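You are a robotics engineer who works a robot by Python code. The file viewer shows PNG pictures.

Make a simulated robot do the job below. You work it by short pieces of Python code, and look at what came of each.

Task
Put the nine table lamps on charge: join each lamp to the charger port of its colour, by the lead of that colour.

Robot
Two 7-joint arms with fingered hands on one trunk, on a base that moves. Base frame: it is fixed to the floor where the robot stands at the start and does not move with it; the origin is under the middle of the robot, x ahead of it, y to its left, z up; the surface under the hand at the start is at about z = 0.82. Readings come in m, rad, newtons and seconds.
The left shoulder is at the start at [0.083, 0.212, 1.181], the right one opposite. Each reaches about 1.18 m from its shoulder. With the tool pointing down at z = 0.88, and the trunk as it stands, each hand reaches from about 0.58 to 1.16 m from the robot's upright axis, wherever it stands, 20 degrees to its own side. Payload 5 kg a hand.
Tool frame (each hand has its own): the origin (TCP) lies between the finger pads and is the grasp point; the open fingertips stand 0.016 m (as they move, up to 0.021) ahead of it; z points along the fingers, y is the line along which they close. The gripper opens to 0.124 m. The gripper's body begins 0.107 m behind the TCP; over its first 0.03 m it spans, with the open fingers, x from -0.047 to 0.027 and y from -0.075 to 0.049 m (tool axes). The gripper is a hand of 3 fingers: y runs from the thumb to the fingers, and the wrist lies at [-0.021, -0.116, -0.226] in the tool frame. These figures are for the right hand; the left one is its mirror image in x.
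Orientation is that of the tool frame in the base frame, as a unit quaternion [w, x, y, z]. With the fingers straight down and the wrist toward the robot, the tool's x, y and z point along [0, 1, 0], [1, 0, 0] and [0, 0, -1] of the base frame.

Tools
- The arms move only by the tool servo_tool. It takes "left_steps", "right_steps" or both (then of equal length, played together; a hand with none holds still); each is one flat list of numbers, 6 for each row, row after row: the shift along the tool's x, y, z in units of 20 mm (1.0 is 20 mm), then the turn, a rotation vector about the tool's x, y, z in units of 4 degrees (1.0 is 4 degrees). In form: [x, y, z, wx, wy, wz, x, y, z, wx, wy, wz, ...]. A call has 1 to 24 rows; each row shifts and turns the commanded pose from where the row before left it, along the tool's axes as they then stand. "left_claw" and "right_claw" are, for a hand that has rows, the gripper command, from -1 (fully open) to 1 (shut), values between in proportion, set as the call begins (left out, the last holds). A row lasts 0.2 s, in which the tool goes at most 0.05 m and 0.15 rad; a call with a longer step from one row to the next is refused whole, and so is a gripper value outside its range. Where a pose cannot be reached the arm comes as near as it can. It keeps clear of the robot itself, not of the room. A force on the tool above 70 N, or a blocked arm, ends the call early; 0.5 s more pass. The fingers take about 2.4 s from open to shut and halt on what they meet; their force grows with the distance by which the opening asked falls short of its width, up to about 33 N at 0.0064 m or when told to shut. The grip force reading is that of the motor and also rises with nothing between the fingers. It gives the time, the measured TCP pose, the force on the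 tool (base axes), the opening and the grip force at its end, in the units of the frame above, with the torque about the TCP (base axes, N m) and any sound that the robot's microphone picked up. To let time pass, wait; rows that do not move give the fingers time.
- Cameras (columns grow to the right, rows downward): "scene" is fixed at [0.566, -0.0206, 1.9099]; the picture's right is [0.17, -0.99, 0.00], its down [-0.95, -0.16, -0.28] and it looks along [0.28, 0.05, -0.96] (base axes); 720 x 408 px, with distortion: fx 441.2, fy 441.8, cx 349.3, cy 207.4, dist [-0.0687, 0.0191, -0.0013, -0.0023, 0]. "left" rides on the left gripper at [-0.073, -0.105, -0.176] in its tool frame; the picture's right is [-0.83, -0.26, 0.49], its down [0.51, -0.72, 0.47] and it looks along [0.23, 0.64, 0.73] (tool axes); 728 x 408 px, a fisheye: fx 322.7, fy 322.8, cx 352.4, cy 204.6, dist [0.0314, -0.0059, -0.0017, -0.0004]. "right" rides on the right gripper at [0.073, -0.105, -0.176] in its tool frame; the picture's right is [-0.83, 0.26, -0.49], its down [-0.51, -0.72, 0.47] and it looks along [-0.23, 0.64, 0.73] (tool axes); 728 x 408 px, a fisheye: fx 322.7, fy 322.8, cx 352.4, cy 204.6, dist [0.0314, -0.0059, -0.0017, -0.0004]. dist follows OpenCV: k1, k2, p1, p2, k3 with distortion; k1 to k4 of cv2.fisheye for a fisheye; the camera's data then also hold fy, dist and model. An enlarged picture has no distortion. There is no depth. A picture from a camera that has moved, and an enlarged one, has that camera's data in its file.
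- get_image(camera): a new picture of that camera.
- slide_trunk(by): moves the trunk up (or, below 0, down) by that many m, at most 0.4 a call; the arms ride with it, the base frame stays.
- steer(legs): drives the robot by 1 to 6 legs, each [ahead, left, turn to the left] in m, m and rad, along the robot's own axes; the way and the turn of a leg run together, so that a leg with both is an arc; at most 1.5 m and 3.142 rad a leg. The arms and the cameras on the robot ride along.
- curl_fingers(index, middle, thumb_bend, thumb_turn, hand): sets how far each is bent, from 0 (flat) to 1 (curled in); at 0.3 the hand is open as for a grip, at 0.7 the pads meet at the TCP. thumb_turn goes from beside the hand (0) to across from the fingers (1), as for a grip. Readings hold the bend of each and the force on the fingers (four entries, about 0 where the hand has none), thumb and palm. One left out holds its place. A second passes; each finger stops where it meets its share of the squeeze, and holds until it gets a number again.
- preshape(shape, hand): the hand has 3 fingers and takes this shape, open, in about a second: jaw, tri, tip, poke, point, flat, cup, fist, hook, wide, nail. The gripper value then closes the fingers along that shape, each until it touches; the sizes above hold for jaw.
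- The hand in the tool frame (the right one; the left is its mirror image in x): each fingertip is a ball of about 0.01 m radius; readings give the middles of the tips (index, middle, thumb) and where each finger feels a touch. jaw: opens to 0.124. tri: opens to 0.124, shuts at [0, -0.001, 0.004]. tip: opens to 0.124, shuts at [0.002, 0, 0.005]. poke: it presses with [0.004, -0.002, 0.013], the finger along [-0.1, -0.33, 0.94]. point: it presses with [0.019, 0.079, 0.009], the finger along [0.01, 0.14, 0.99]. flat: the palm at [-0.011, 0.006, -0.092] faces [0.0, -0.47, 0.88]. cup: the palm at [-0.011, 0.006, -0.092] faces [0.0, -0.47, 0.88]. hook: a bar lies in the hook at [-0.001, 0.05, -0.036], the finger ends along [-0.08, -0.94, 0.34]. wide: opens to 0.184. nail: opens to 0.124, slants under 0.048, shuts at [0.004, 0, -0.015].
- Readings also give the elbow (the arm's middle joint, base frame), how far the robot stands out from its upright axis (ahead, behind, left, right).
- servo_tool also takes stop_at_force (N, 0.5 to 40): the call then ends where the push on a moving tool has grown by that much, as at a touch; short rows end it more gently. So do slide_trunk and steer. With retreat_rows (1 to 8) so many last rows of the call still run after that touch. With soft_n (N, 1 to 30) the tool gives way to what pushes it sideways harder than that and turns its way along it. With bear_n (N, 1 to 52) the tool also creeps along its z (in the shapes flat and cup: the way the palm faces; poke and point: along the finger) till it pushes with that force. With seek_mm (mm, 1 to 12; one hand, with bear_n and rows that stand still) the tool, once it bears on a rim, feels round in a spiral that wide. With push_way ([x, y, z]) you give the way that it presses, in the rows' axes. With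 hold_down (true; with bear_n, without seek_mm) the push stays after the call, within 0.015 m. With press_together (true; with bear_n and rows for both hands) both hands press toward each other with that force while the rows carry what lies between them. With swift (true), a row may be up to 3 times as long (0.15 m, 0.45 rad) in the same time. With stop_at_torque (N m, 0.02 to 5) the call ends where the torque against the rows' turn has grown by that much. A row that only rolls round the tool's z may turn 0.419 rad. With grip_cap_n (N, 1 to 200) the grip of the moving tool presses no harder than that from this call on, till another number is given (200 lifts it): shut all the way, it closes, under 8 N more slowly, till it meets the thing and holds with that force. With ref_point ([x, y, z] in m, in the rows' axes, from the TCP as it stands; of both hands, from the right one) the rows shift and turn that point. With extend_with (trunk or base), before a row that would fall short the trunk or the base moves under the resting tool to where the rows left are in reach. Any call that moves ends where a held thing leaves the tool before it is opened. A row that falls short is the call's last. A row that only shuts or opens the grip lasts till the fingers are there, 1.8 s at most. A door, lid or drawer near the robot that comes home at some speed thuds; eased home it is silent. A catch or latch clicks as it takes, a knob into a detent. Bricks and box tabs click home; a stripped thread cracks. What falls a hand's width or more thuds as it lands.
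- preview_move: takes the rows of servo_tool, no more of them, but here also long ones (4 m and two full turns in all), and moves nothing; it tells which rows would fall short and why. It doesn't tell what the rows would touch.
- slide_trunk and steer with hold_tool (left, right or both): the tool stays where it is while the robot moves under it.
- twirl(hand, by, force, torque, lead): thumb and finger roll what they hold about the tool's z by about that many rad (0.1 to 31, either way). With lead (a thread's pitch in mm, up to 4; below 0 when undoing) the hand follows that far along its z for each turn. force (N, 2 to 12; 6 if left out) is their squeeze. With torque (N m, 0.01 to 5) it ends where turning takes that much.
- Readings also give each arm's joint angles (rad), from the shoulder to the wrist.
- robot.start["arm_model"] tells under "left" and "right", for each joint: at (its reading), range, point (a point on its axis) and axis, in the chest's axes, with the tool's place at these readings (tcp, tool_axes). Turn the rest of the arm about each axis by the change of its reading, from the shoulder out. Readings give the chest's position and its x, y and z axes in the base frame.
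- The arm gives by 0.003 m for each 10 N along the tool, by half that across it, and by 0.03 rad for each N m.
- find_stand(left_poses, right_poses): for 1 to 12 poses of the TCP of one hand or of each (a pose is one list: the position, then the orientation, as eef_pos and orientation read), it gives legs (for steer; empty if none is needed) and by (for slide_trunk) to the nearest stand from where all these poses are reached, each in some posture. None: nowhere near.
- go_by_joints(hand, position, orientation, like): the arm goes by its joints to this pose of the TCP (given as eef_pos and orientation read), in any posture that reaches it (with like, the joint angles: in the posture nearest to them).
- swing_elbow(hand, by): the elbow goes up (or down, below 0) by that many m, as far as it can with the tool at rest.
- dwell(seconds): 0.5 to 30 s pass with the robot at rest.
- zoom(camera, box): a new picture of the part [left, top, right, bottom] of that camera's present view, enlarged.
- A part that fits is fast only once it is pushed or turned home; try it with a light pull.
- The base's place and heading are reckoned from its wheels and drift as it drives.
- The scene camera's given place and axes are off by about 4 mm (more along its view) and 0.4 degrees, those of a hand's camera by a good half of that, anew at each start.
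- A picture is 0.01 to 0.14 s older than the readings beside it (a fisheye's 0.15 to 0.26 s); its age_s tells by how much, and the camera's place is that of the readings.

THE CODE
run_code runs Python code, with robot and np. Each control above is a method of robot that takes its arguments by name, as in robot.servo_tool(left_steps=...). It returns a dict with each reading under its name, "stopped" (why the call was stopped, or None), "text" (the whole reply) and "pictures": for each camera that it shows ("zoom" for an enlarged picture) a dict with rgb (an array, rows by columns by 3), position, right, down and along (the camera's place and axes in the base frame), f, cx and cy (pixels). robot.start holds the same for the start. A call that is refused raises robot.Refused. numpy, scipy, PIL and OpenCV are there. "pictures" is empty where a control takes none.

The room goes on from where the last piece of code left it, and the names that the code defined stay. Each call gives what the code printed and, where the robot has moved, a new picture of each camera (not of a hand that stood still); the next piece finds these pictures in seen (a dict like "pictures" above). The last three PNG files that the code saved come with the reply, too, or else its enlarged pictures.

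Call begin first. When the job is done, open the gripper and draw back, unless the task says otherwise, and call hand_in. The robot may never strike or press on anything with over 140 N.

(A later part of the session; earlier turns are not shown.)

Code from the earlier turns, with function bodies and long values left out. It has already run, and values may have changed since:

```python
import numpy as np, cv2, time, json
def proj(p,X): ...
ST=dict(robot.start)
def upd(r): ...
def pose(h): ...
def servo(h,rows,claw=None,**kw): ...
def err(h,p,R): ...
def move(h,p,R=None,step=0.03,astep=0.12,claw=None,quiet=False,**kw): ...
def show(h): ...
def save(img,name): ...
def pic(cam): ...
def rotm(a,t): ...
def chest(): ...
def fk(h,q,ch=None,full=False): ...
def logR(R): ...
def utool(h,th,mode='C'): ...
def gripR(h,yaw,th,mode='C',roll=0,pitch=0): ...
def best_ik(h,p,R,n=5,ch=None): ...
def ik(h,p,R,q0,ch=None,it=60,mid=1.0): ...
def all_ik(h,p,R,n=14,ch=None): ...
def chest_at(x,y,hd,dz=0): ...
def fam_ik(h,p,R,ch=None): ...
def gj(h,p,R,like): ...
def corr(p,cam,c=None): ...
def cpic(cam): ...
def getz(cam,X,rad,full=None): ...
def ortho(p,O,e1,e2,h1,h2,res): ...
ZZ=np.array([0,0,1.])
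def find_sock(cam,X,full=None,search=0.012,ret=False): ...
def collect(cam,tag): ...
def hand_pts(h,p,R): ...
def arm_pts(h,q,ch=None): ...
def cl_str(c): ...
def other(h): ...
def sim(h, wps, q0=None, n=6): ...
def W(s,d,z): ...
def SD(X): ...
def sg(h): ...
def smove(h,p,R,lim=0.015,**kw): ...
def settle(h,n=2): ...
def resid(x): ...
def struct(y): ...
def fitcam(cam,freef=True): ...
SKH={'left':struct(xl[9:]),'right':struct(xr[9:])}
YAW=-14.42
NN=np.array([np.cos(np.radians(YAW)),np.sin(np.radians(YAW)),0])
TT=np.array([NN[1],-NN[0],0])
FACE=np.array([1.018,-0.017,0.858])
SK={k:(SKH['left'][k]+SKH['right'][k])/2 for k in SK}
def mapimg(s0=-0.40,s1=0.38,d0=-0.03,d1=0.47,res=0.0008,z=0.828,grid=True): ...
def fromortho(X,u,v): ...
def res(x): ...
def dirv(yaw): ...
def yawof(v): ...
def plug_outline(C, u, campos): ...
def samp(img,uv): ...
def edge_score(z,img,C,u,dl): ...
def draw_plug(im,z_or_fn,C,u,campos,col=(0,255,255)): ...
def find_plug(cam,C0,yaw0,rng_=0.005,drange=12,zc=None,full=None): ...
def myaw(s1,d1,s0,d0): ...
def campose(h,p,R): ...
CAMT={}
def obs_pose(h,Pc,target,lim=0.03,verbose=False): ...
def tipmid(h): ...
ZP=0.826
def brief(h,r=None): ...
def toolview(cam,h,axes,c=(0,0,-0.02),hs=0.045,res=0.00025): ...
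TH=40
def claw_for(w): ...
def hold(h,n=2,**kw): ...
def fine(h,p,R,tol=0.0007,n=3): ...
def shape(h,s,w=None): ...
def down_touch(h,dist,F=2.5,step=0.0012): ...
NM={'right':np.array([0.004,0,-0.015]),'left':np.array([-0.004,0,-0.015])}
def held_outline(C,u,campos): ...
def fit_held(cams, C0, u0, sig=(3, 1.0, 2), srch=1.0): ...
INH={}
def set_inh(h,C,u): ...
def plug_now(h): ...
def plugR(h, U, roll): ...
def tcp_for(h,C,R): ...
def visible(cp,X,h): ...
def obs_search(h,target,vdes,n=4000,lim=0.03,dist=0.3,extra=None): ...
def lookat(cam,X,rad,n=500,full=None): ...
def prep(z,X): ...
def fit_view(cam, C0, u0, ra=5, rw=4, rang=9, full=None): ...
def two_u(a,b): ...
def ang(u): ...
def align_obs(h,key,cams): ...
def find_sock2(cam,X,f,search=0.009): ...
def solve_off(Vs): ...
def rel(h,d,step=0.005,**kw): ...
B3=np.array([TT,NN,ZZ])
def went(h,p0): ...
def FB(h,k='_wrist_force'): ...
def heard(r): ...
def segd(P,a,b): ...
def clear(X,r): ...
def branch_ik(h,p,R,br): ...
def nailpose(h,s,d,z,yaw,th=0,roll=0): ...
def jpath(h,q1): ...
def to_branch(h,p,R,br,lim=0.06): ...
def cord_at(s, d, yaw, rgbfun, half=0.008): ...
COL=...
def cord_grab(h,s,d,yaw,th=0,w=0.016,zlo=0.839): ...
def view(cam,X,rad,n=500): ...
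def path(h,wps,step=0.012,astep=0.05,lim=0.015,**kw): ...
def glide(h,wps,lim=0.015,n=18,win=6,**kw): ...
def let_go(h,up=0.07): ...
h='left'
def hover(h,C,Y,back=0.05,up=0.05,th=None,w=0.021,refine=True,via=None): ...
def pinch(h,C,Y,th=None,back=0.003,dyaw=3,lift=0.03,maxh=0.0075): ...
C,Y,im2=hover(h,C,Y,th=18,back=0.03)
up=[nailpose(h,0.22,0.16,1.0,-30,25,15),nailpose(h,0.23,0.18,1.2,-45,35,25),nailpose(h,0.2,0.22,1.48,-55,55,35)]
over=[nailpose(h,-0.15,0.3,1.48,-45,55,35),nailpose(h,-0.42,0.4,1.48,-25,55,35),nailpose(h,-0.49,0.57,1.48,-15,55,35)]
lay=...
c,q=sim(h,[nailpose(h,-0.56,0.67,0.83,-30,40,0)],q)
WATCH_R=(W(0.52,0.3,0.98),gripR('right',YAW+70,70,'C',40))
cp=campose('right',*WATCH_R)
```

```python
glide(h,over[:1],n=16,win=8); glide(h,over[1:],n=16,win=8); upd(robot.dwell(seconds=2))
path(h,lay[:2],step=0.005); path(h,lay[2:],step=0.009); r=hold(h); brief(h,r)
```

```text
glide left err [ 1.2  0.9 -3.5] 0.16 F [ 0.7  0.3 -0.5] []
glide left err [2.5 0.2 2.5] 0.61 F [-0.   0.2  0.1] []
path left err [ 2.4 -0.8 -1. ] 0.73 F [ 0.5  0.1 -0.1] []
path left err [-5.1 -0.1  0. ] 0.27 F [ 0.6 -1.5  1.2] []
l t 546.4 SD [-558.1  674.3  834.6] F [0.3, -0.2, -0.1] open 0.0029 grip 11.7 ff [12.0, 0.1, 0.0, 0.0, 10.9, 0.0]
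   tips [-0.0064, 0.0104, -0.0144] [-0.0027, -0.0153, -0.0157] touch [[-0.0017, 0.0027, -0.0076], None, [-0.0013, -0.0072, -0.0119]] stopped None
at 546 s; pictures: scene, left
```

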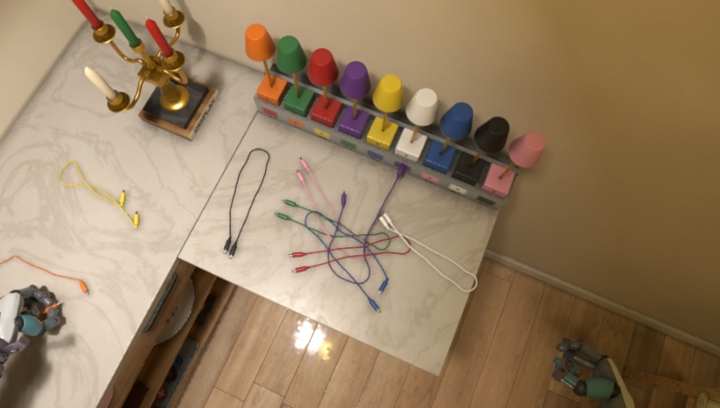

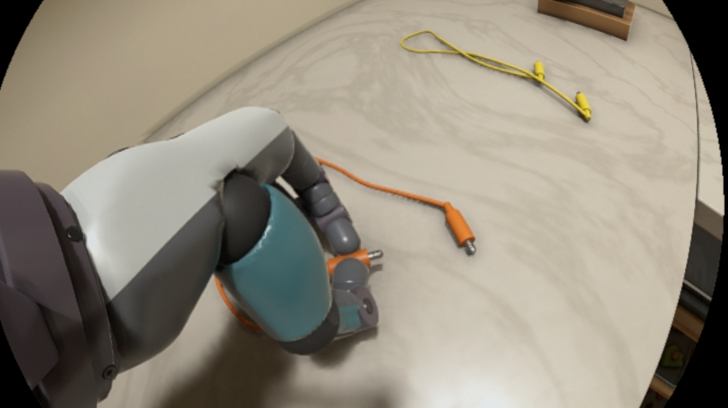

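```python
def set_down(h,dist=0.035,up=0.06):
    r=down_touch(h,dist,F=2.0,step=0.002); print('down',r['stopped'] is not None,(SD(plug_now(h)[0])*1000).round(0))
    hold(h,4,claw=claw_for(0.024),grip_cap_n=200); rel(h,ZZ*0.02,step=0.005); rel(h,ZZ*(up-0.02),step=0.015)
set_down(h)
sd,im=cord_at(0.255,0.201,-110,COL['white'])
path(h,[nailpose(h,-0.45,0.5,1.02,-50,15,10),nailpose(h,-0.1,0.3,1.02,-85,5,10),nailpose(h,0.22,0.22,0.97,-110,0,0)],step=0.04,astep=0.12)
def cord_grab(h,s,d,yaw,th=0,w=0.016,zlo=0.839,lift=0.018):
    shape(h,'nail',w)
    smove(h,*nailpose(h,s,d,0.90,yaw,th),quiet=True); smove(h,*nailpose(h,s,d,0.855,yaw,th),lim=0.005,quiet=True)
    fine(h,*nailpose(h,s,d,zlo,yaw,th),tol=0.001)
    r=down_touch(h,0.016); p,R=pose(h); print('nails at',(SD(p+R@NM[h])*1000).round(1),r.get(h+'_touch'))
    r=hold(h,8,claw=1,bear_n=3,grip_cap_n=12,push_way=list(utool(h,th)[1]))
    r=rel(h,ZZ*0.008,step=0.004); hold(h,2,claw=1,grip_cap_n=30); r=rel(h,ZZ*(lift-0.008),step=0.005); brief(h,r)
    p,R=pose(h); return lookat(h,p+R@NM[h],0.05,300)
im2=cord_grab(h,sd[0],sd[1],-110)
path(h,[nailpose(h,0.29,0.27,0.86,-125),nailpose(h,0.28,0.375,0.85,-140)],step=0.008,lim=0.005); hold(h)
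save(np.hstack([im[:300,:300],im2,view('right',W(0.22,0.25,0.83),0.14,300)]),'a.png')
```

```text
STOPPED stopped in row 11 (left hand): the force on the tool changed by as much as was asked; the commanded pose now lies on the row's line, as far along as the tool got
down True [-557.  678.  825.]
cord [254.  203.8 822. ]
path left err [-3.4 -2.  -2.5] 0.43 F [ 0.2 -0.6  0.5] []
STOPPED stopped in row 11 (left hand): the force on the tool changed by as much as was asked; the commanded pose now lies on the row's line, as far along as the tool got
nails at [253.2 204.9 830. ] [[-0.0094, 0.0111, -0.0048], None, None]
l t 573.9 SD [247.7 202.6 832.2] F [0.3, -0.3, -0.3] open 0.0 grip 30.1 ff [0.0, 0.0, 0.1, 0.0, 0.0, 0.1]
   tips [-0.0059, 0.007, -0.0139] [-0.0028, -0.0092, -0.0147] touch None stopped None
path left err [-1.7 -0.   1.9] 0.17 F [-0.7  0.7  0. ] []
at 580 s; pictures: scene, left, a.png
```

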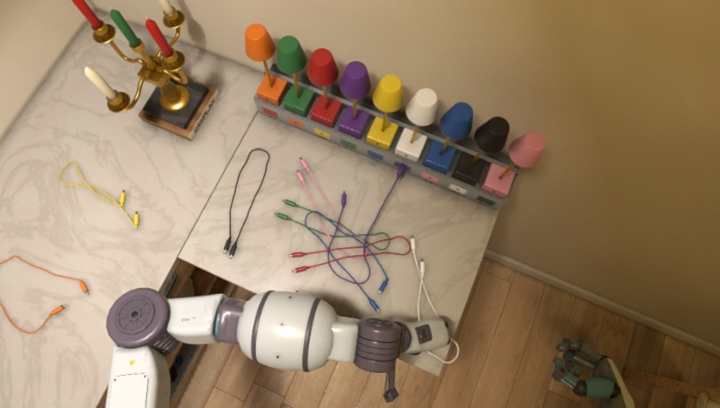

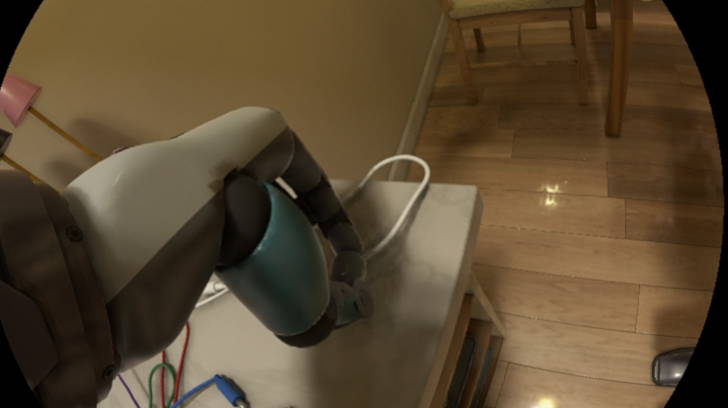

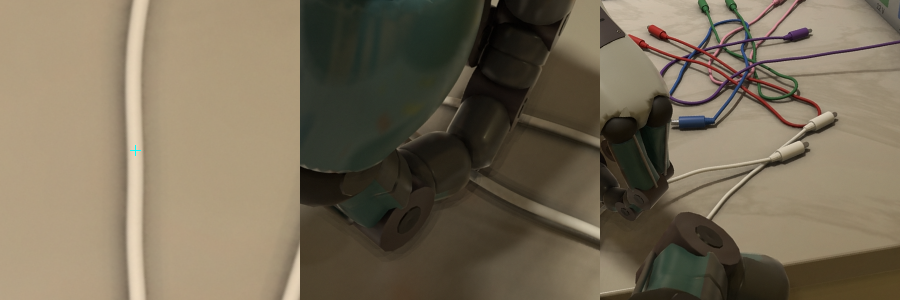

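```python
path(h,[nailpose(h,0.235,0.385,0.84,-150)],step=0.006,lim=0.005); hold(h)
let_go(h)
path(h,[nailpose(h,-0.05,0.36,1.0,-90,25,0)],step=0.035,astep=0.12)
save(mapimg(0.03,0.39,0.08,0.45,0.0006),'m1.png')
```

```text
path left err [-0.5 -0.4 -1.9] 0.38 F [-0.5  0.5  0.4] []
path left err [ 2.  -1.6  2. ] 0.23 F [ 0.6  0.2 -0.6] []
at 588 s; pictures: scene, left, m1.png
```

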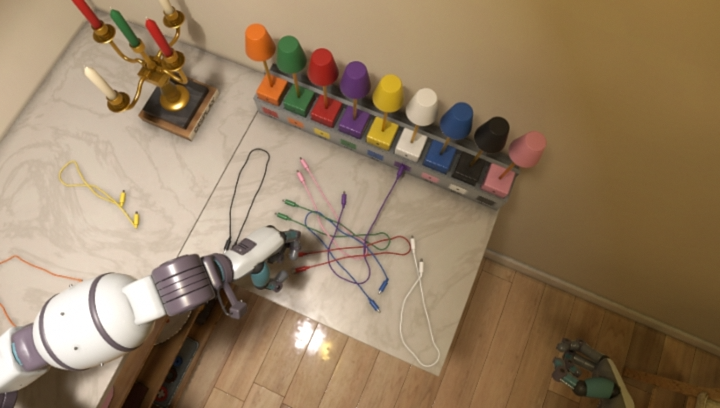

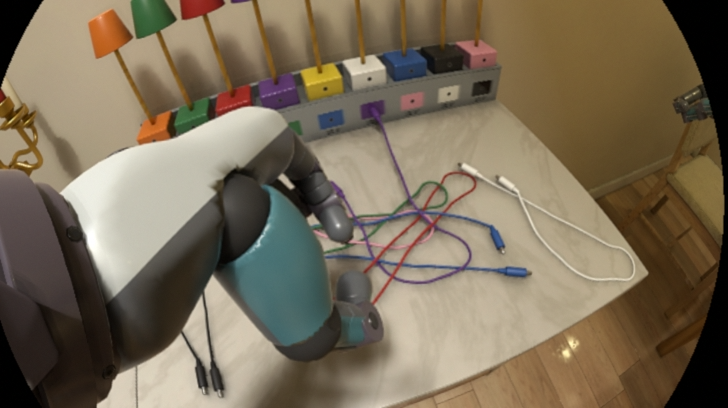

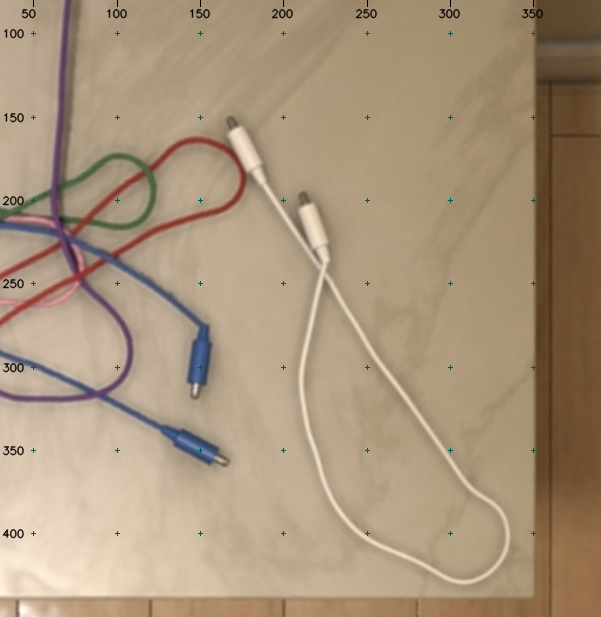

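```python
def nudge(h,C,Y,s,d,Y2,th=None,hgt=0.0100,back=0.002,via=[]):
    th=TH if th is None else th
    R=gripR(h,Y-3*sg(h),th); G=C-dirv(Y)*back
    move(h,G+ZZ*0.035-R@NM[h],R,quiet=True); fine(h,G+ZZ*0.017-R@NM[h],R,tol=0.001)
    r=down_touch(h,0.017-hgt); p,R_=pose(h); print('nails off by',(B3@(p+R_@NM[h]-G)*1000).round(1),r.get(h+'_touch'))
    r=hold(h,6,claw=1,grip_cap_n=4); brief(h,r)
    z=(p+R_@NM[h])[2]; R2=gripR(h,Y2-3*sg(h),th); G2=W(s,d,z)-dirv(Y2)*back
    path(h,[(W(a,b,z+0.001)-R2@NM[h],R2) for a,b in via]+[(G2+ZZ*0.001-R2@NM[h],R2)],step=0.006,astep=0.04,lim=0.003); r=hold(h); print(r.get(h+'_touch'))
    hold(h,4,claw=claw_for(0.021),grip_cap_n=200); rel(h,ZZ*0.025,step=0.006)
    return W(s,d,ZP),Y2
Ca,Ya,im=find_plug('scene',W(0.218,0.216,ZP),YAW+22,0.005)
Cb,Yb,imb=find_plug('scene',W(0.176,0.168,ZP),YAW+28,0.005)
WATCH_L=(W(-0.22,0.2,0.97),gripR('left',YAW-70,60,'C',-35))
path('left',[WATCH_L],step=0.035,astep=0.12)
h='right'
C,Y,im2=hover(h,Ca,Ya,via=[nailpose(h,0.4,0.3,1.0,30,45,20)])
save(np.hstack([im,imb,im2]),'a.png')
C,Y=nudge(h,C,Y,0.285,0.19,YAW+15)
```

```text
plug scene [218.3 215.7 826. ] yaw 4.9 score 7.82
plug scene [177.3 169.1 826. ] yaw 12.7 score 7.81
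path left err [-1.7  0.9 -2.4] 0.43 F [-0.7 -0.3 -0.7] []
path right err [-0.1 -0.3 -0.3] 0.15 F [-0.8  0.1  0.3] []
at the plug: lamp 211 tip 190 wall 275 cand 578 tab 10 jm 299 -e -0 oth 326 [2.22, 0.63, -2.108, 2.126, -2.402, 1.78, 0.187]
plug right [218.2 215.4 826. ] yaw 4.7 score 7.95
nails off by [0.3 1.  9.9] None
r t 605.2 SD [217.9 210.4 821.5] F [0.2, -0.2, 0.7] open 0.0034 grip 3.6 ff [4.7, 0.0, 0.1, 0.1, 4.4, 0.1]
   tips [0.0061, 0.0117, -0.015] [0.0031, -0.0136, -0.0166] touch [[0.0002, 0.0056, -0.006], None, [-0.0023, -0.0063, -0.0047]] stopped None
path right err [ 0.8  0.8 -0.2] 0.55 F [-0.9 -0.5  0.4] []
[[0.0, 0.0054, -0.0064], None, [-0.0028, -0.0067, -0.0048]]
at 612 s; pictures: scene, right, left, a.png
```

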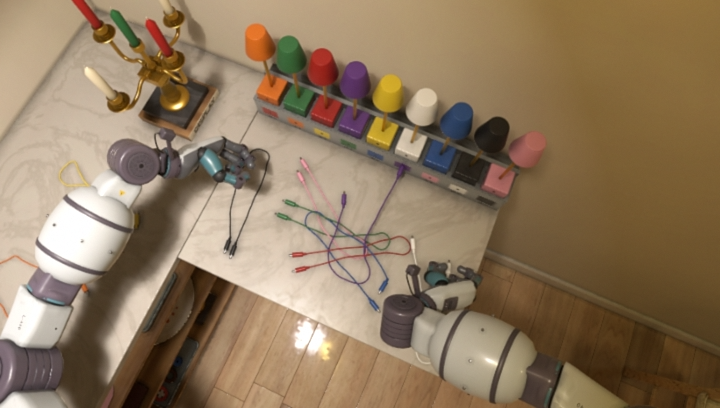

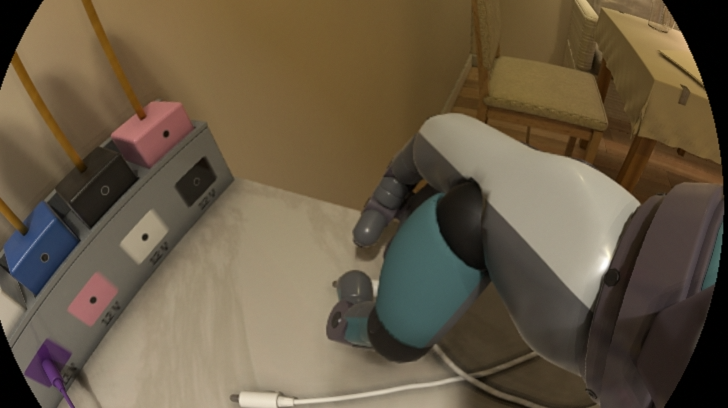

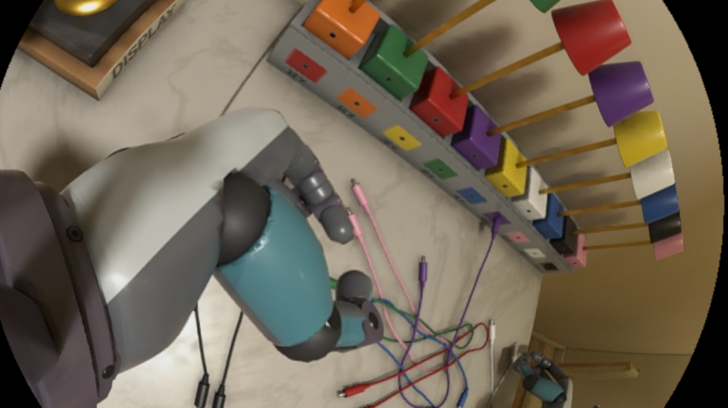

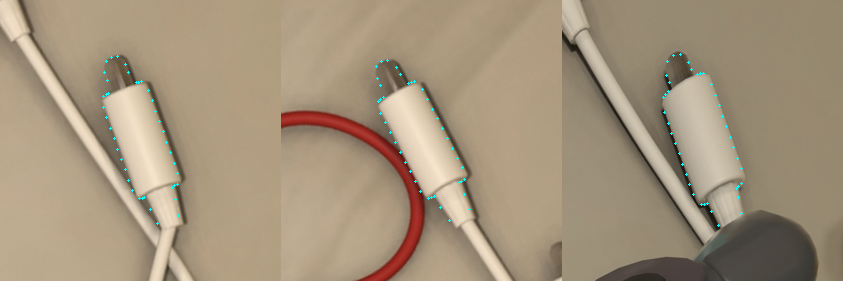

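```python
print('left now',cl_str(clear(*arm_pts('left',ST['left_joint angles']))))
def rehover(h,C,Y,th=None,back=0.05,up=0.045,rng_=0.006):
    R=gripR(h,Y,TH if th is None else th); smove(h,C+ZZ*up-dirv(Y)*back-R@NM[h],R,lim=0.005,quiet=True); hold(h)
    return find_plug(h,C,Y,rng_,12)
def pre_pose(h,key,roll,gap=0.028):
    Ri=plugR(h,NN,roll); return tcp_for(h,SKH[h][key]-NN*(0.022+gap),Ri),Ri
def observe(h,key,roll):
    o=other(h); X=SK[key]-NN*0.03
    p,R=pre_pose(h,key,roll,-0.009); q,e,mg,_=ik(h,p,R,ST[h+'_joint angles'],it=30); ex=arm_pts(h,q); print('final pose',cl_str(clear(*ex)),'jm %.2f e %.4f'%(mg,e))
    b=obs_search(o,X,TT*sg(o)-NN*0.35+ZZ*0.45,extra=ex,lim=0.04)
    if b: path(o,[b],step=0.035,astep=0.12); hold(o)
C,Y,im2=rehover(h,C,Y)
pinch(h,C,Y)
key='p_white'
path(h,[pre_pose(h,key,20)],step=0.012,astep=0.06,lim=0.008); hold(h)
observe(h,key,20)
Vs=align_obs(h,key,[h,other(h)])
print(ang(two_u(Vs[0],Vs[1])),solve_off(Vs)@np.array([TT,ZZ]).T*1000)
save(np.hstack([a['im'] for a in Vs]),'a.png')
```

```text
left now lamp 152 tip 175 wall 237 cand 79 tab 122
plug right [281.  191.8 826. ] yaw 0.2 score 8.05
STOPPED stopped in row 13 (right hand): the force on the tool changed by as much as was asked; the commanded pose now lies on the row's line, as far along as the tool got
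nails off by [-3.   0.1  5.5] [None, None, [-0.0031, -0.0247, -0.0061]]
r t 622.8 SD [277.1 188.  817.1] F [-0.1, 0.0, 5.5] open 0.0053 grip 6.1 ff [6.1, 0.1, 0.0, 0.1, 8.2, 0.1]
   tips [0.0067, 0.0107, -0.0144] [0.0032, -0.0154, -0.0179] touch [[0.003, 0.0044, -0.0096], None, [0.0005, -0.0105, -0.0089]] stopped None
r t 627.1 SD [276.4 188.5 845.8] F [0.9, 0.2, -0.3] open 0.003 grip 11.4 ff [9.6, 0.1, 0.1, 0.0, 8.8, 0.0]
   tips [0.0077, 0.0101, -0.0139] [0.0033, -0.0153, -0.0162] touch [[0.0038, 0.0041, -0.0098], None, [0.0047, -0.0064, -0.008]] stopped None
in hand 5.47 [ 1.2 -0.2 -0.2]
path right err [ 1.1 -1.6 -0. ] 0.27 F [0. 0. 0.] []
final pose lamp 18 tip -2 wall 83 cand 532 tab 32 jm 0.56 e 0.0000
obs cost 0.27 cam [-0.1213  0.1508  1.055 ] tcp [0.0506 0.1623 0.9207] lamp 107 tip 137 wall 192 cand 98 tab 49 jm 868 -e -0 oth 87
path left err [-3.2 -1.  -1.1] 0.13 F [ 0.4  0.9 -0.2] []
  right score 4.78 x [ 0.1 -2.2  1.7] sock 0.98 [1.  3.9 1. ] wn(s,z) [0.98 0.18] e -5.0 gap 26.7 turn -5.6
  left score 4.43 x [2.7 1.5 2.9] sock 0.96 [0.8 3.2 1.8] wn(s,z) [0.49 0.87] e -7.2 gap 26.2 turn -9.6
yaw -4.2 pitch +8.7 [-3.9531 -5.9221]
at 633 s; pictures: scene, right, left, p.png, a.png
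```

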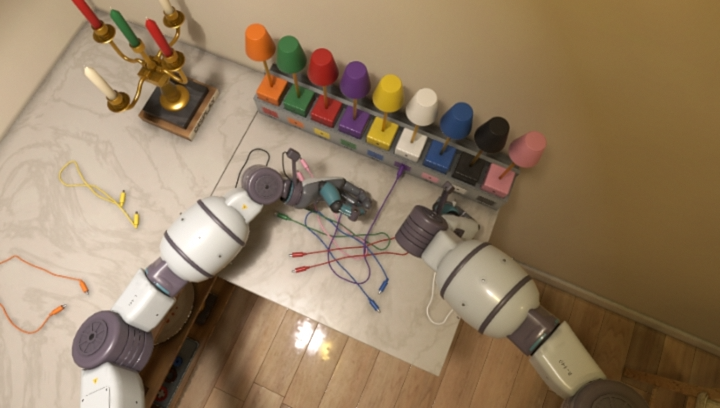

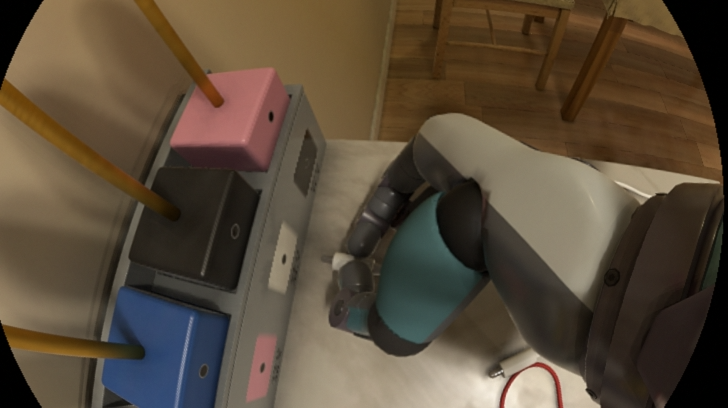

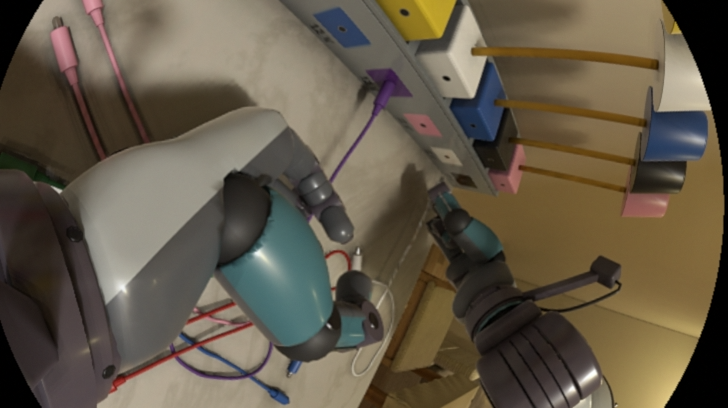

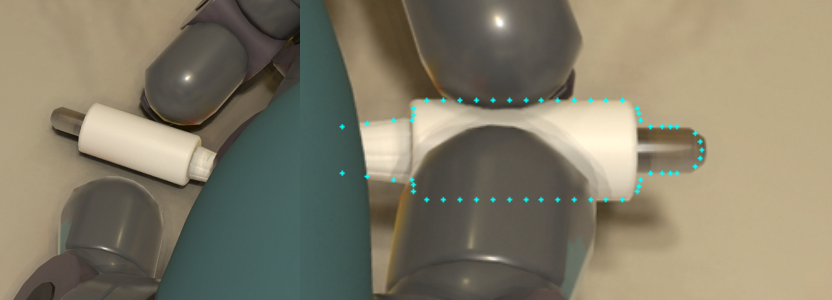

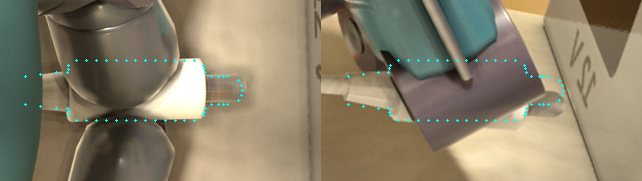

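```python
r=hold(h,3,claw=1,grip_cap_n=200); brief(h,r)
C_,u_=plug_now(h)
def gridview(cam,X,rad=0.03,n=450,gain=True):
    im=lookat(cam,X,rad,n).astype(float); m=np.percentile(im,95); return np.clip(im*min(2.5,225/m),0,255).astype(np.uint8)
save(np.hstack([gridview('left',C_),gridview('right',C_)]),'a.png')
Vs=align_obs(h,key,[h,other(h)])
print(ang(two_u(Vs[0],Vs[1])),solve_off(Vs)@np.array([TT,ZZ]).T*1000)
save(np.hstack([a['im'] for a in Vs]),'b.png')
```

```text
r t 634.1 SD [230.7  46.1 849.6] F [-1.5, 0.0, 0.3] open 0.002 grip 15.0 ff [13.2, 0.1, 0.0, 0.1, 12.3, 0.1]
   tips [0.0061, 0.0103, -0.0144] [0.0045, -0.0137, -0.0155] touch [[0.0042, 0.0044, -0.0093], None, [0.0039, -0.0067, -0.0083]] stopped None
  right score 4.81 x [ 0.4 -2.   1.8] sock 0.98 [0.9 3.6 1.2] wn(s,z) [0.98 0.18] e -5.0 gap 26.4 turn -5.8
  left score 4.23 x [-4.2  0.4 -1.6] sock 0.97 [0.8 3.2 1.8] wn(s,z) [0.49 0.87] e -0.4 gap 32.6 turn 5.5
yaw -7.7 pitch -10.1 [-5.3585  2.4208]
at 634 s; pictures: scene, a.png, b.png
```

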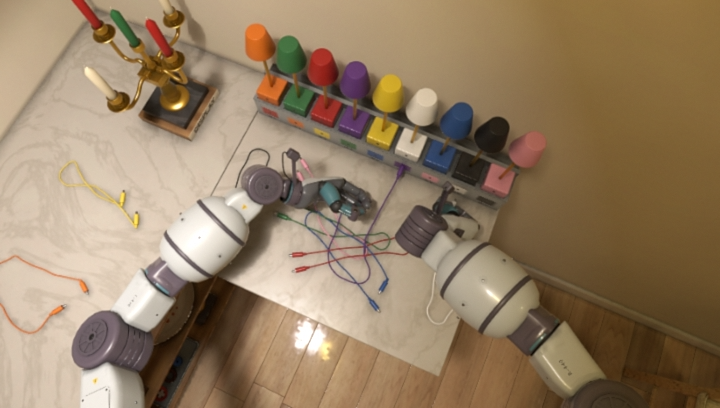

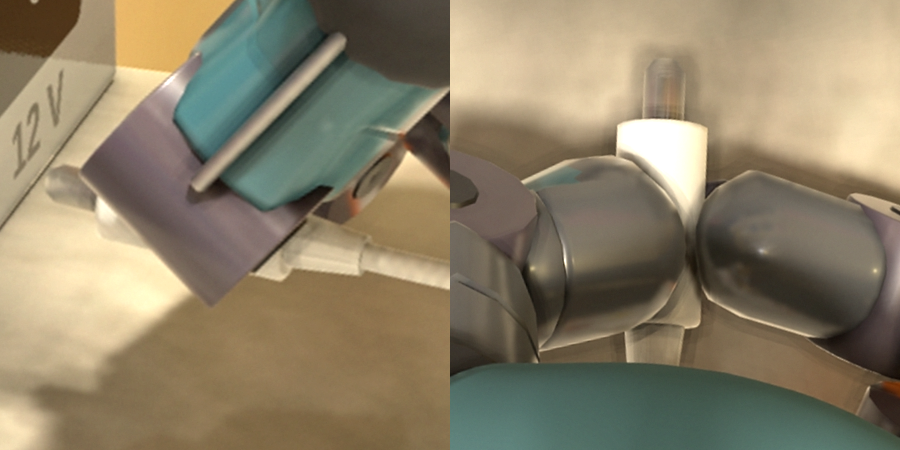

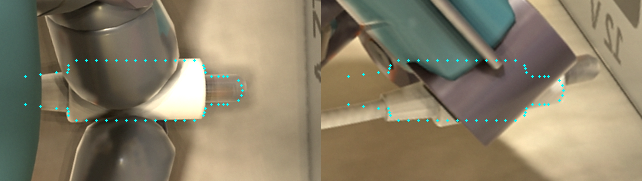

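```python
LS=np.arange(-4,5)*0.0762
_clear0=clear
def clear(X,r):
    c=_clear0(X,r); d=-(X-FACE)@NN; s=(X-FACE)@TT; z=X[:,2]
    hd=np.hypot(s[:,None]-LS[None],(d+0.036)[:,None]).min(1)
    shade=np.hypot(np.maximum(hd-np.interp(z,[1.07,1.145],[0.036,0.025]),0),np.maximum(np.maximum(z-1.145,1.065-z),0))-r
    stem=np.hypot(hd-0.004,np.maximum(z-1.1,0))-r
    box=np.sqrt(np.maximum(d,0)**2+np.maximum(z-0.937,0)**2+np.maximum(np.abs(s)-0.35,0)**2)-r
    l=np.minimum(np.minimum(shade,stem),box); c['lamp']=l[2:].min(); c['tip']=l[:2].min(); return c
def observe(h,key,roll,el=0.85,n=6000):
    o=other(h); X=SK[key]-NN*0.05
    p,R=pre_pose(h,key,roll,-0.009); q,e,mg,_=ik(h,p,R,ST[h+'_joint angles'],it=30); ex=arm_pts(h,q); print('final pose',cl_str(clear(*ex)),'jm %.2f e %.4f'%(mg,e))
    b=obs_search(o,X,TT*sg(o)-NN*0.1+ZZ*el,extra=ex,lim=0.04,n=n,dist=0.36)
    if b: path(o,[b],step=0.035,astep=0.12); hold(o)
def update_inh(h,Vs):
    # own view fixes the plug across its line of sight; the other view gives the rest
    a,b=Vs[0],Vs[1]; u=two_u(a,b); t=((b['C']-a['C'])@b['w'])/(a['v']@b['w']); C=a['C']+a['v']*t
    set_inh(h,C,u); print(' in hand',(INH[h][0]*1000).round(1),INH[h][1].round(3),'tilt %.1f'%np.degrees(np.arctan2(INH[h][1][2],abs(INH[h][1][0]))),ang(u))
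INH[h]=(INH[h][0],rotm([0,1,0],np.radians(9))@INH[h][1]); print(INH[h])
path(h,[pre_pose(h,key,20,0.045)],step=0.008,astep=0.04,lim=0.008); hold(h)
observe(h,key,20)
Vs=align_obs(h,key,[h,other(h)]); update_inh(h,Vs)
save(np.hstack([a['im'] for a in Vs]),'b.png')
```

```text
(array([ 0.002 , -0.002 , -0.0085]), array([ 0.8811, -0.0537,  0.4699]))
path right err [-0.2  0.6 -0.4] 0.51 F [-0.9 -1.2  0.6] []
final pose lamp 13 tip -0 wall 85 cand 537 tab 37 jm 0.55 e 0.0000
obs cost 0.03 cam [-0.039   0.0734  1.0712] tcp [0.0979 0.1117 0.9053] lamp 59 tip 89 wall 139 cand 227 tab 44 jm 777 -e -0 oth 70
path left err [ 0.  -1.2  1.4] 0.33 F [ 0.3  0.5 -0.2] []
  right score 5.66 x [ 0.8 -1.6 -0.1] sock 0.98 [0.6 2.5 2.1] wn(s,z) [0.98 0.18] e -0.9 gap 45.4 turn 0.6
  left score 5.92 x [ 5.2 -0.1 -0.6] sock 0.96 [2.2 8.7 8. ] wn(s,z) [0.62 0.78] e -0.3 gap 42.7 turn 2.1
 in hand [ 2.9 -4.4 -9. ] [ 0.861 -0.037  0.507] tilt 30.5 yaw +0.1 pitch -2.6
at 638 s; pictures: scene, right, left, b.png
```

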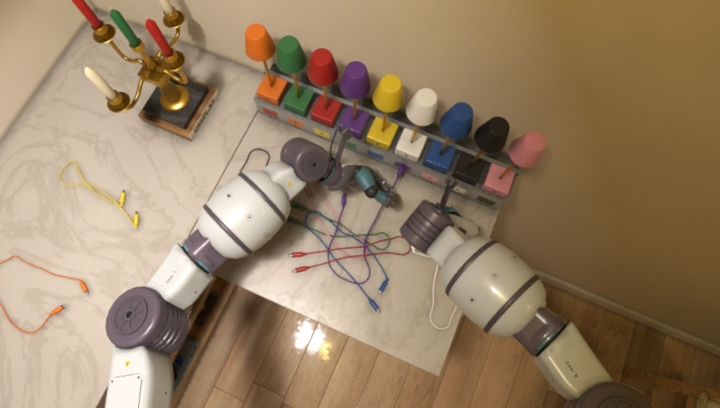

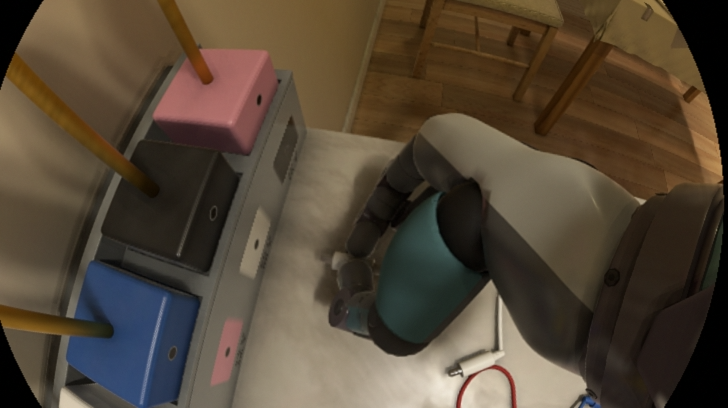

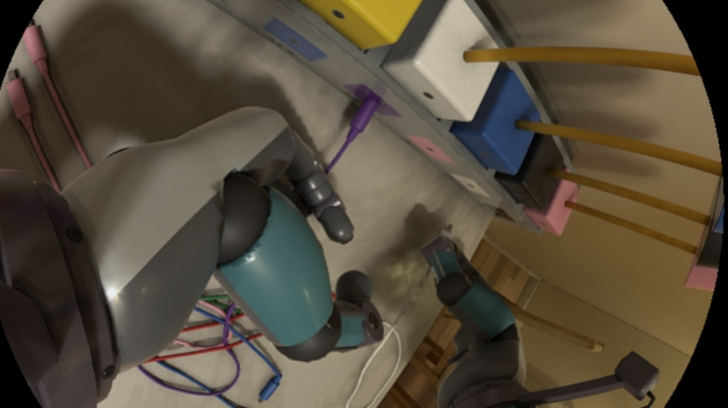

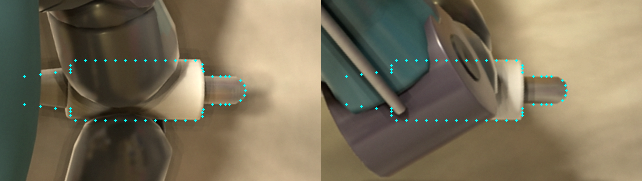

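```python
def approach(h,key,roll,cams=None):
    cams=cams or [h,other(h)]
    move(h,*pre_pose(h,key,roll,0.024),step=0.006,astep=0.03,quiet=True); hold(h)
    V1=align_obs(h,key,cams); a=V1[0]; gap=(a['sock']-a['C']-a['u']*0.022)@NN
    GAP[h]=pose(h)[0]@NN+gap; off=solve_off(V1); print(' off',(B3@off*1000).round(1))
    save(np.hstack([a['im'] for a in V1]),'b.png')
    assert min(a['score'] for a in V1)>4.2 and np.linalg.norm(off)<0.009
    AIM[h]=pose(h)[0]+off
    rel(h,off+NN*(gap-0.006)); hold(h)
    for i in range(3):
        d=AIM[h]-pose(h)[0]; d-=NN*(d@NN)
        if np.linalg.norm(d)<0.0006: break
        rel(h,d); hold(h)
    print(' left over',(B3@d*1000).round(1),'gap %.1f'%(-depth(h)))
    C,u=plug_now(h); save(np.hstack([gridview(c,C+u*0.016,0.022,300) for c in cams]),'c.png')
GAP={};AIM={}
def depth(h): return (pose(h)[0]@NN-GAP[h])*1000
def push(h,fmax=13):
    hd=[]
    r=rel(h,NN*(0.0035-depth(h)/1000),step=0.001,stop_at_force=4); hd+=heard(r); r=hold(h,3); hd+=heard(r)
    print(' depth %.1f'%depth(h),FB(h,'_mean force'),hd)
    if depth(h)<2.0 and FB(h,'_mean force')[1]<-1.5: print('on the rim?'); return False
    for i in range(7):
        r=rel(h,NN*0.0025,step=0.0006,stop_at_force=10); hd+=heard(r); r=hold(h,3); hd+=heard(r); F=FB(h,'_mean force')
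        print(' depth %.1f'%depth(h),F,hd)
        if hd and F[1]<-6.5 or F[1]<-fmax or depth(h)>14: break
    C,u=plug_now(h); save(np.hstack([gridview(c,C+u*0.01,0.022,300) for c in (h,other(h))]),'d.png')
    return any('snap' in x for x in hd)
def release(h,key):
    F=FB(h,'_mean force'); rel(h,NN*max(-0.003,F[1]*0.0003),step=0.001); hold(h,2)
    r=hold(h,4,claw=claw_for(0.026),grip_cap_n=200); hd=heard(r)
    hd+=heard(rel(h,-NN*0.012+ZZ*0.025,step=0.005)); hd+=heard(rel(h,-NN*0.06+ZZ*0.05,step=0.015)); hold(h); print('released',hd)
    save(np.hstack([gridview(c,SK[key]-NN*0.02,0.04,300) for c in (h,other(h))]),'d.png')
approach(h,key,20)
```

```text
right score 5.39 x [ 2.  -0.3 -0.1] sock 0.97 [1.1 4.4 5.4] wn(s,z) [0.98 0.17] e -1.7 gap 22.5 turn -0.1
  left score 5.45 x [ 4.7  1.2 -0.4] sock 0.97 [2.3 9.  8.1] wn(s,z) [0.62 0.78] e -0.4 gap 21.6 turn 1.0
 off [-1.8 -0.   0.9]
 left over [ 0.9  0.  -1.4] gap 5.7
at 644 s; pictures: scene, right, b.png, c.png
```

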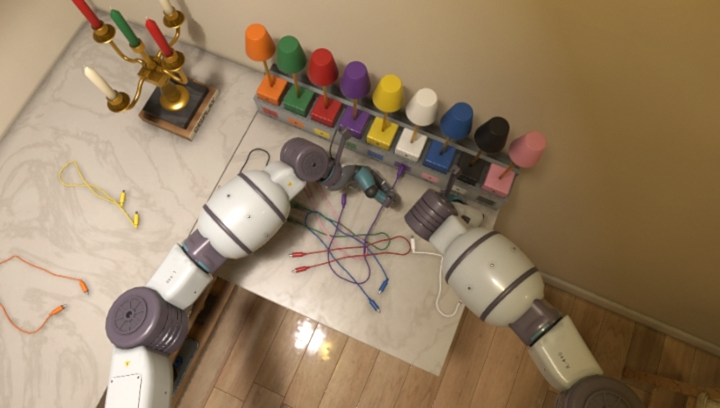

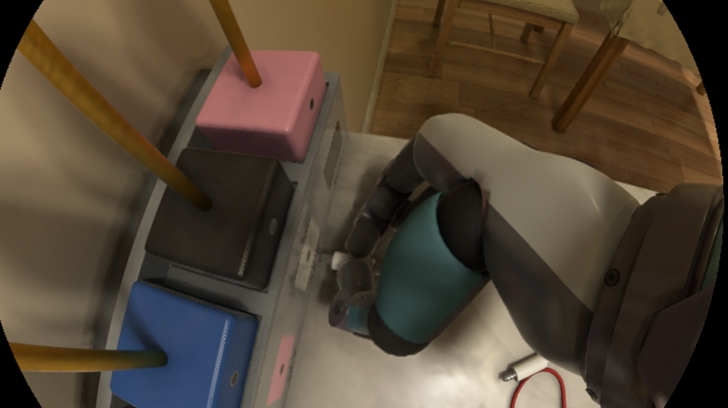

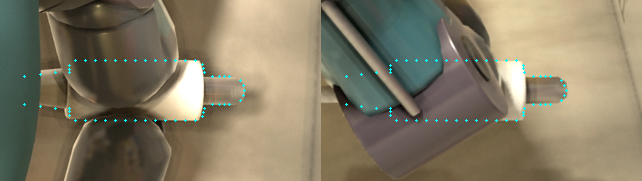

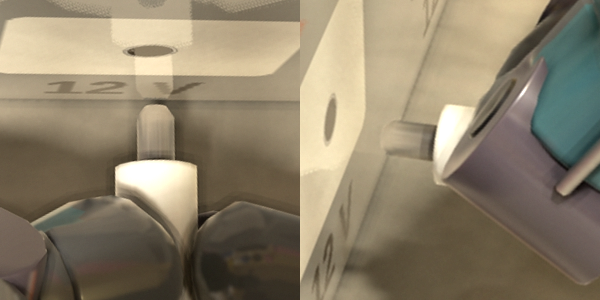

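```python
print((B3@(AIM[h]-pose(h)[0])*1000).round(1))
ok=push(h); print(ok)
```

```text
[ -1.4 -16.8   2.7]
 depth 4.4 [-1.3 -0.6  0.2] []
 depth 8.0 [-3.1 -1.1  1.8] []
 depth 7.9 [-2.2 -5.4  2.1] []
 depth 8.7 [-2.5 -8.9  0.8] []
 depth 8.8 [ -2.1 -14.4   1.9] []
False
at 656 s; pictures: scene, right, d.png
```

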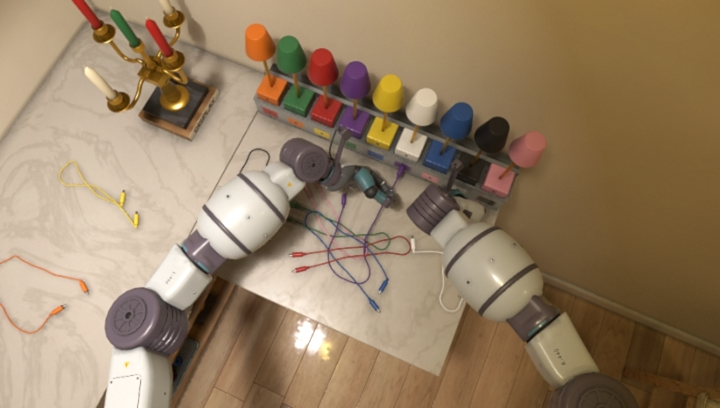

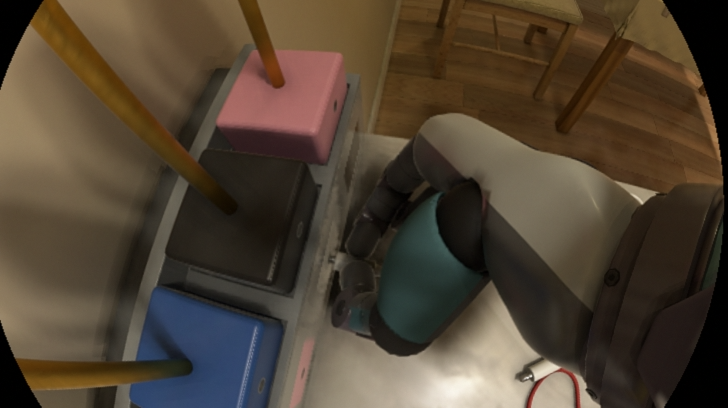

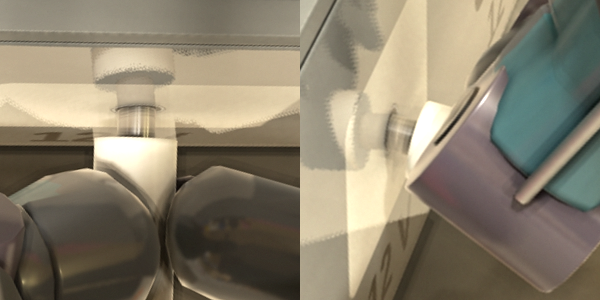

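```python
r=hold(h,3); brief(h,r); print(FB(h,'_mean force'),(B3@np.array(ST[h+'_wrist_torque'])).round(2))
p,R_=pose(h); cam=p+R_@CAMT[h][0]; print('cam',SD(cam))
save(np.hstack([gridview('scene',cam,0.07,400),gridview('left',p+R_@np.array([0.004,-0.04,-0.02]),0.05,400)]),'a.png')
```

```text
r t 656.5 SD [228.8  14.1 845.7] F [-13.2, 5.1, 1.3] open 0.0011 grip 33.1 ff [31.5, 0.1, 0.0, 0.0, 31.5, 0.0]
   tips [0.0059, 0.0101, -0.014] [0.0029, -0.0135, -0.0165] touch [[0.0032, 0.004, -0.0076], None, [0.0035, -0.0068, -0.0068]] stopped None
[ -1.9 -14.3   1.6] [0.14 0.03 0.  ]
cam [0.1901 0.042  1.0646]
at 657 s; pictures: scene, a.png
```

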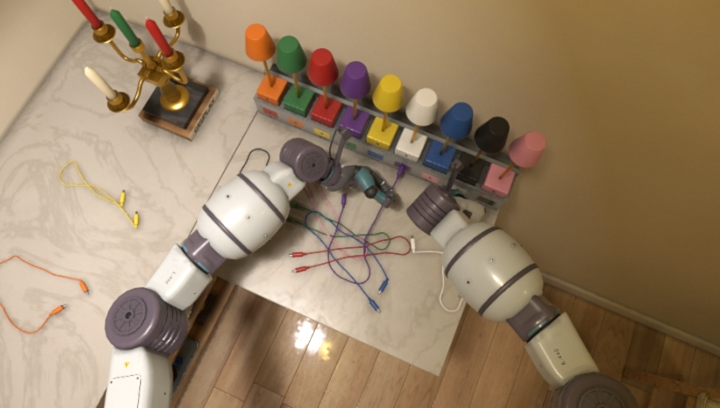

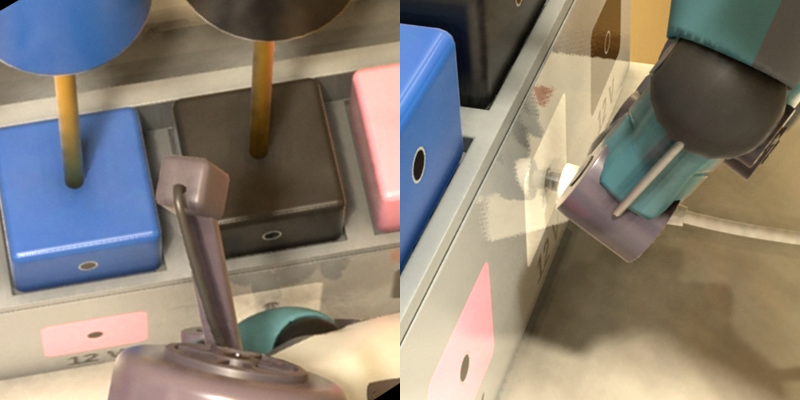

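```python
p0=pose(h)[0]
rel(h,-NN*0.002,step=0.001); r=hold(h,3); print(went(h,p0),FB(h,'_mean force'),heard(r))
for i in range(5):
    r=rel(h,ZZ*0.001-TT*0.0002,step=0.0005); hd=heard(r); r=hold(h,3); F=FB(h,'_mean force'); print(went(h,p0),'depth %.1f'%depth(h),F,hd+heard(r))
    if went(h,p0)[1]>1 or F[2]<-5: break
C,u=plug_now(h); save(np.hstack([gridview(c,C+u*0.003,0.032,400) for c in (h,other(h))]),'d.png')
```

```text
[ 0.  -0.1 -0.1] [ -2.6 -11.1   2.3] []
[-0.2 -0.1  0.2] depth 8.6 [ -2.8 -10.7  -0.8] []
[-0.2 -0.1  0.2] depth 8.6 [ -2.6 -10.7  -0.9] []
[-1.4  0.2  1.3] depth 8.9 [-3.2 -8.  -1.5] []
[-0.9  2.2  1.1] depth 10.9 [-2.6 -7.2 -2.5] []
at 664 s; pictures: scene, d.png
```

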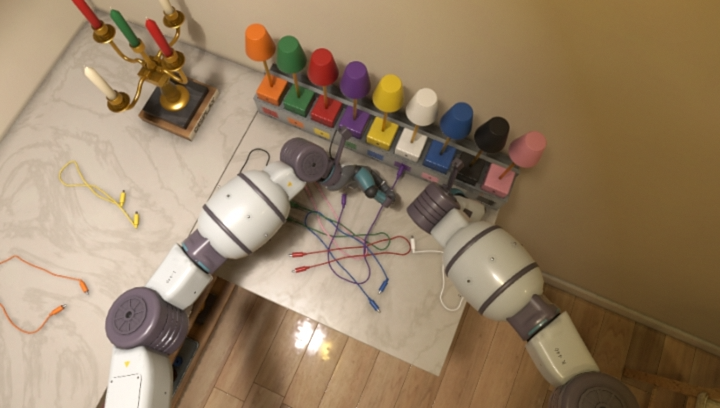

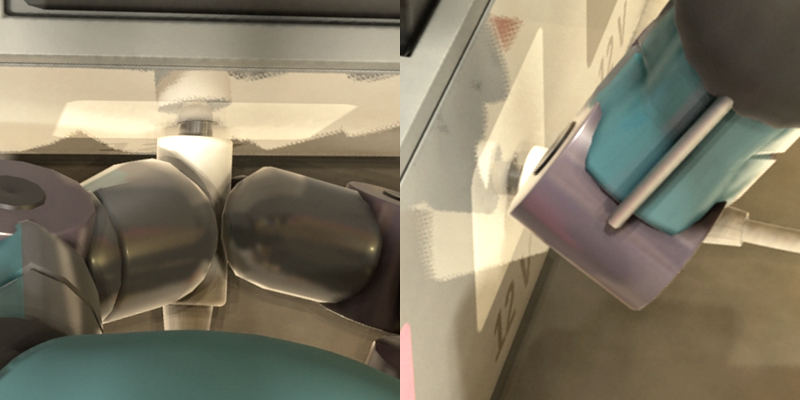

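```python
hd=[]
for i in range(4):
    F=FB(h,'_mean force')
    r=rel(h,NN*0.0015+TT*np.clip(F[0]*0.0002,-0.0006,0.0006),step=0.0006,stop_at_force=10); hd+=heard(r); r=hold(h,3); hd+=heard(r); F=FB(h,'_mean force')
    print(went(h,p0),'depth %.1f'%depth(h),F,hd)
    if hd and F[1]<-7 or F[1]<-14: break
C,u=plug_now(h); save(np.hstack([gridview(c,C+u*0.003,0.032,300) for c in (h,other(h))]),'c.png')
if any('snap' in x for x in hd): release(h,key)
```

```text
[-1.7  2.8  2.8] depth 11.5 [-0.7 -6.7 -1.6] []
[-1.4  3.6  1.6] depth 12.3 [-1.9 -7.4 -1.2] ['heard: snap']
released []
at 674 s; pictures: scene, right, c.png, d.png
```

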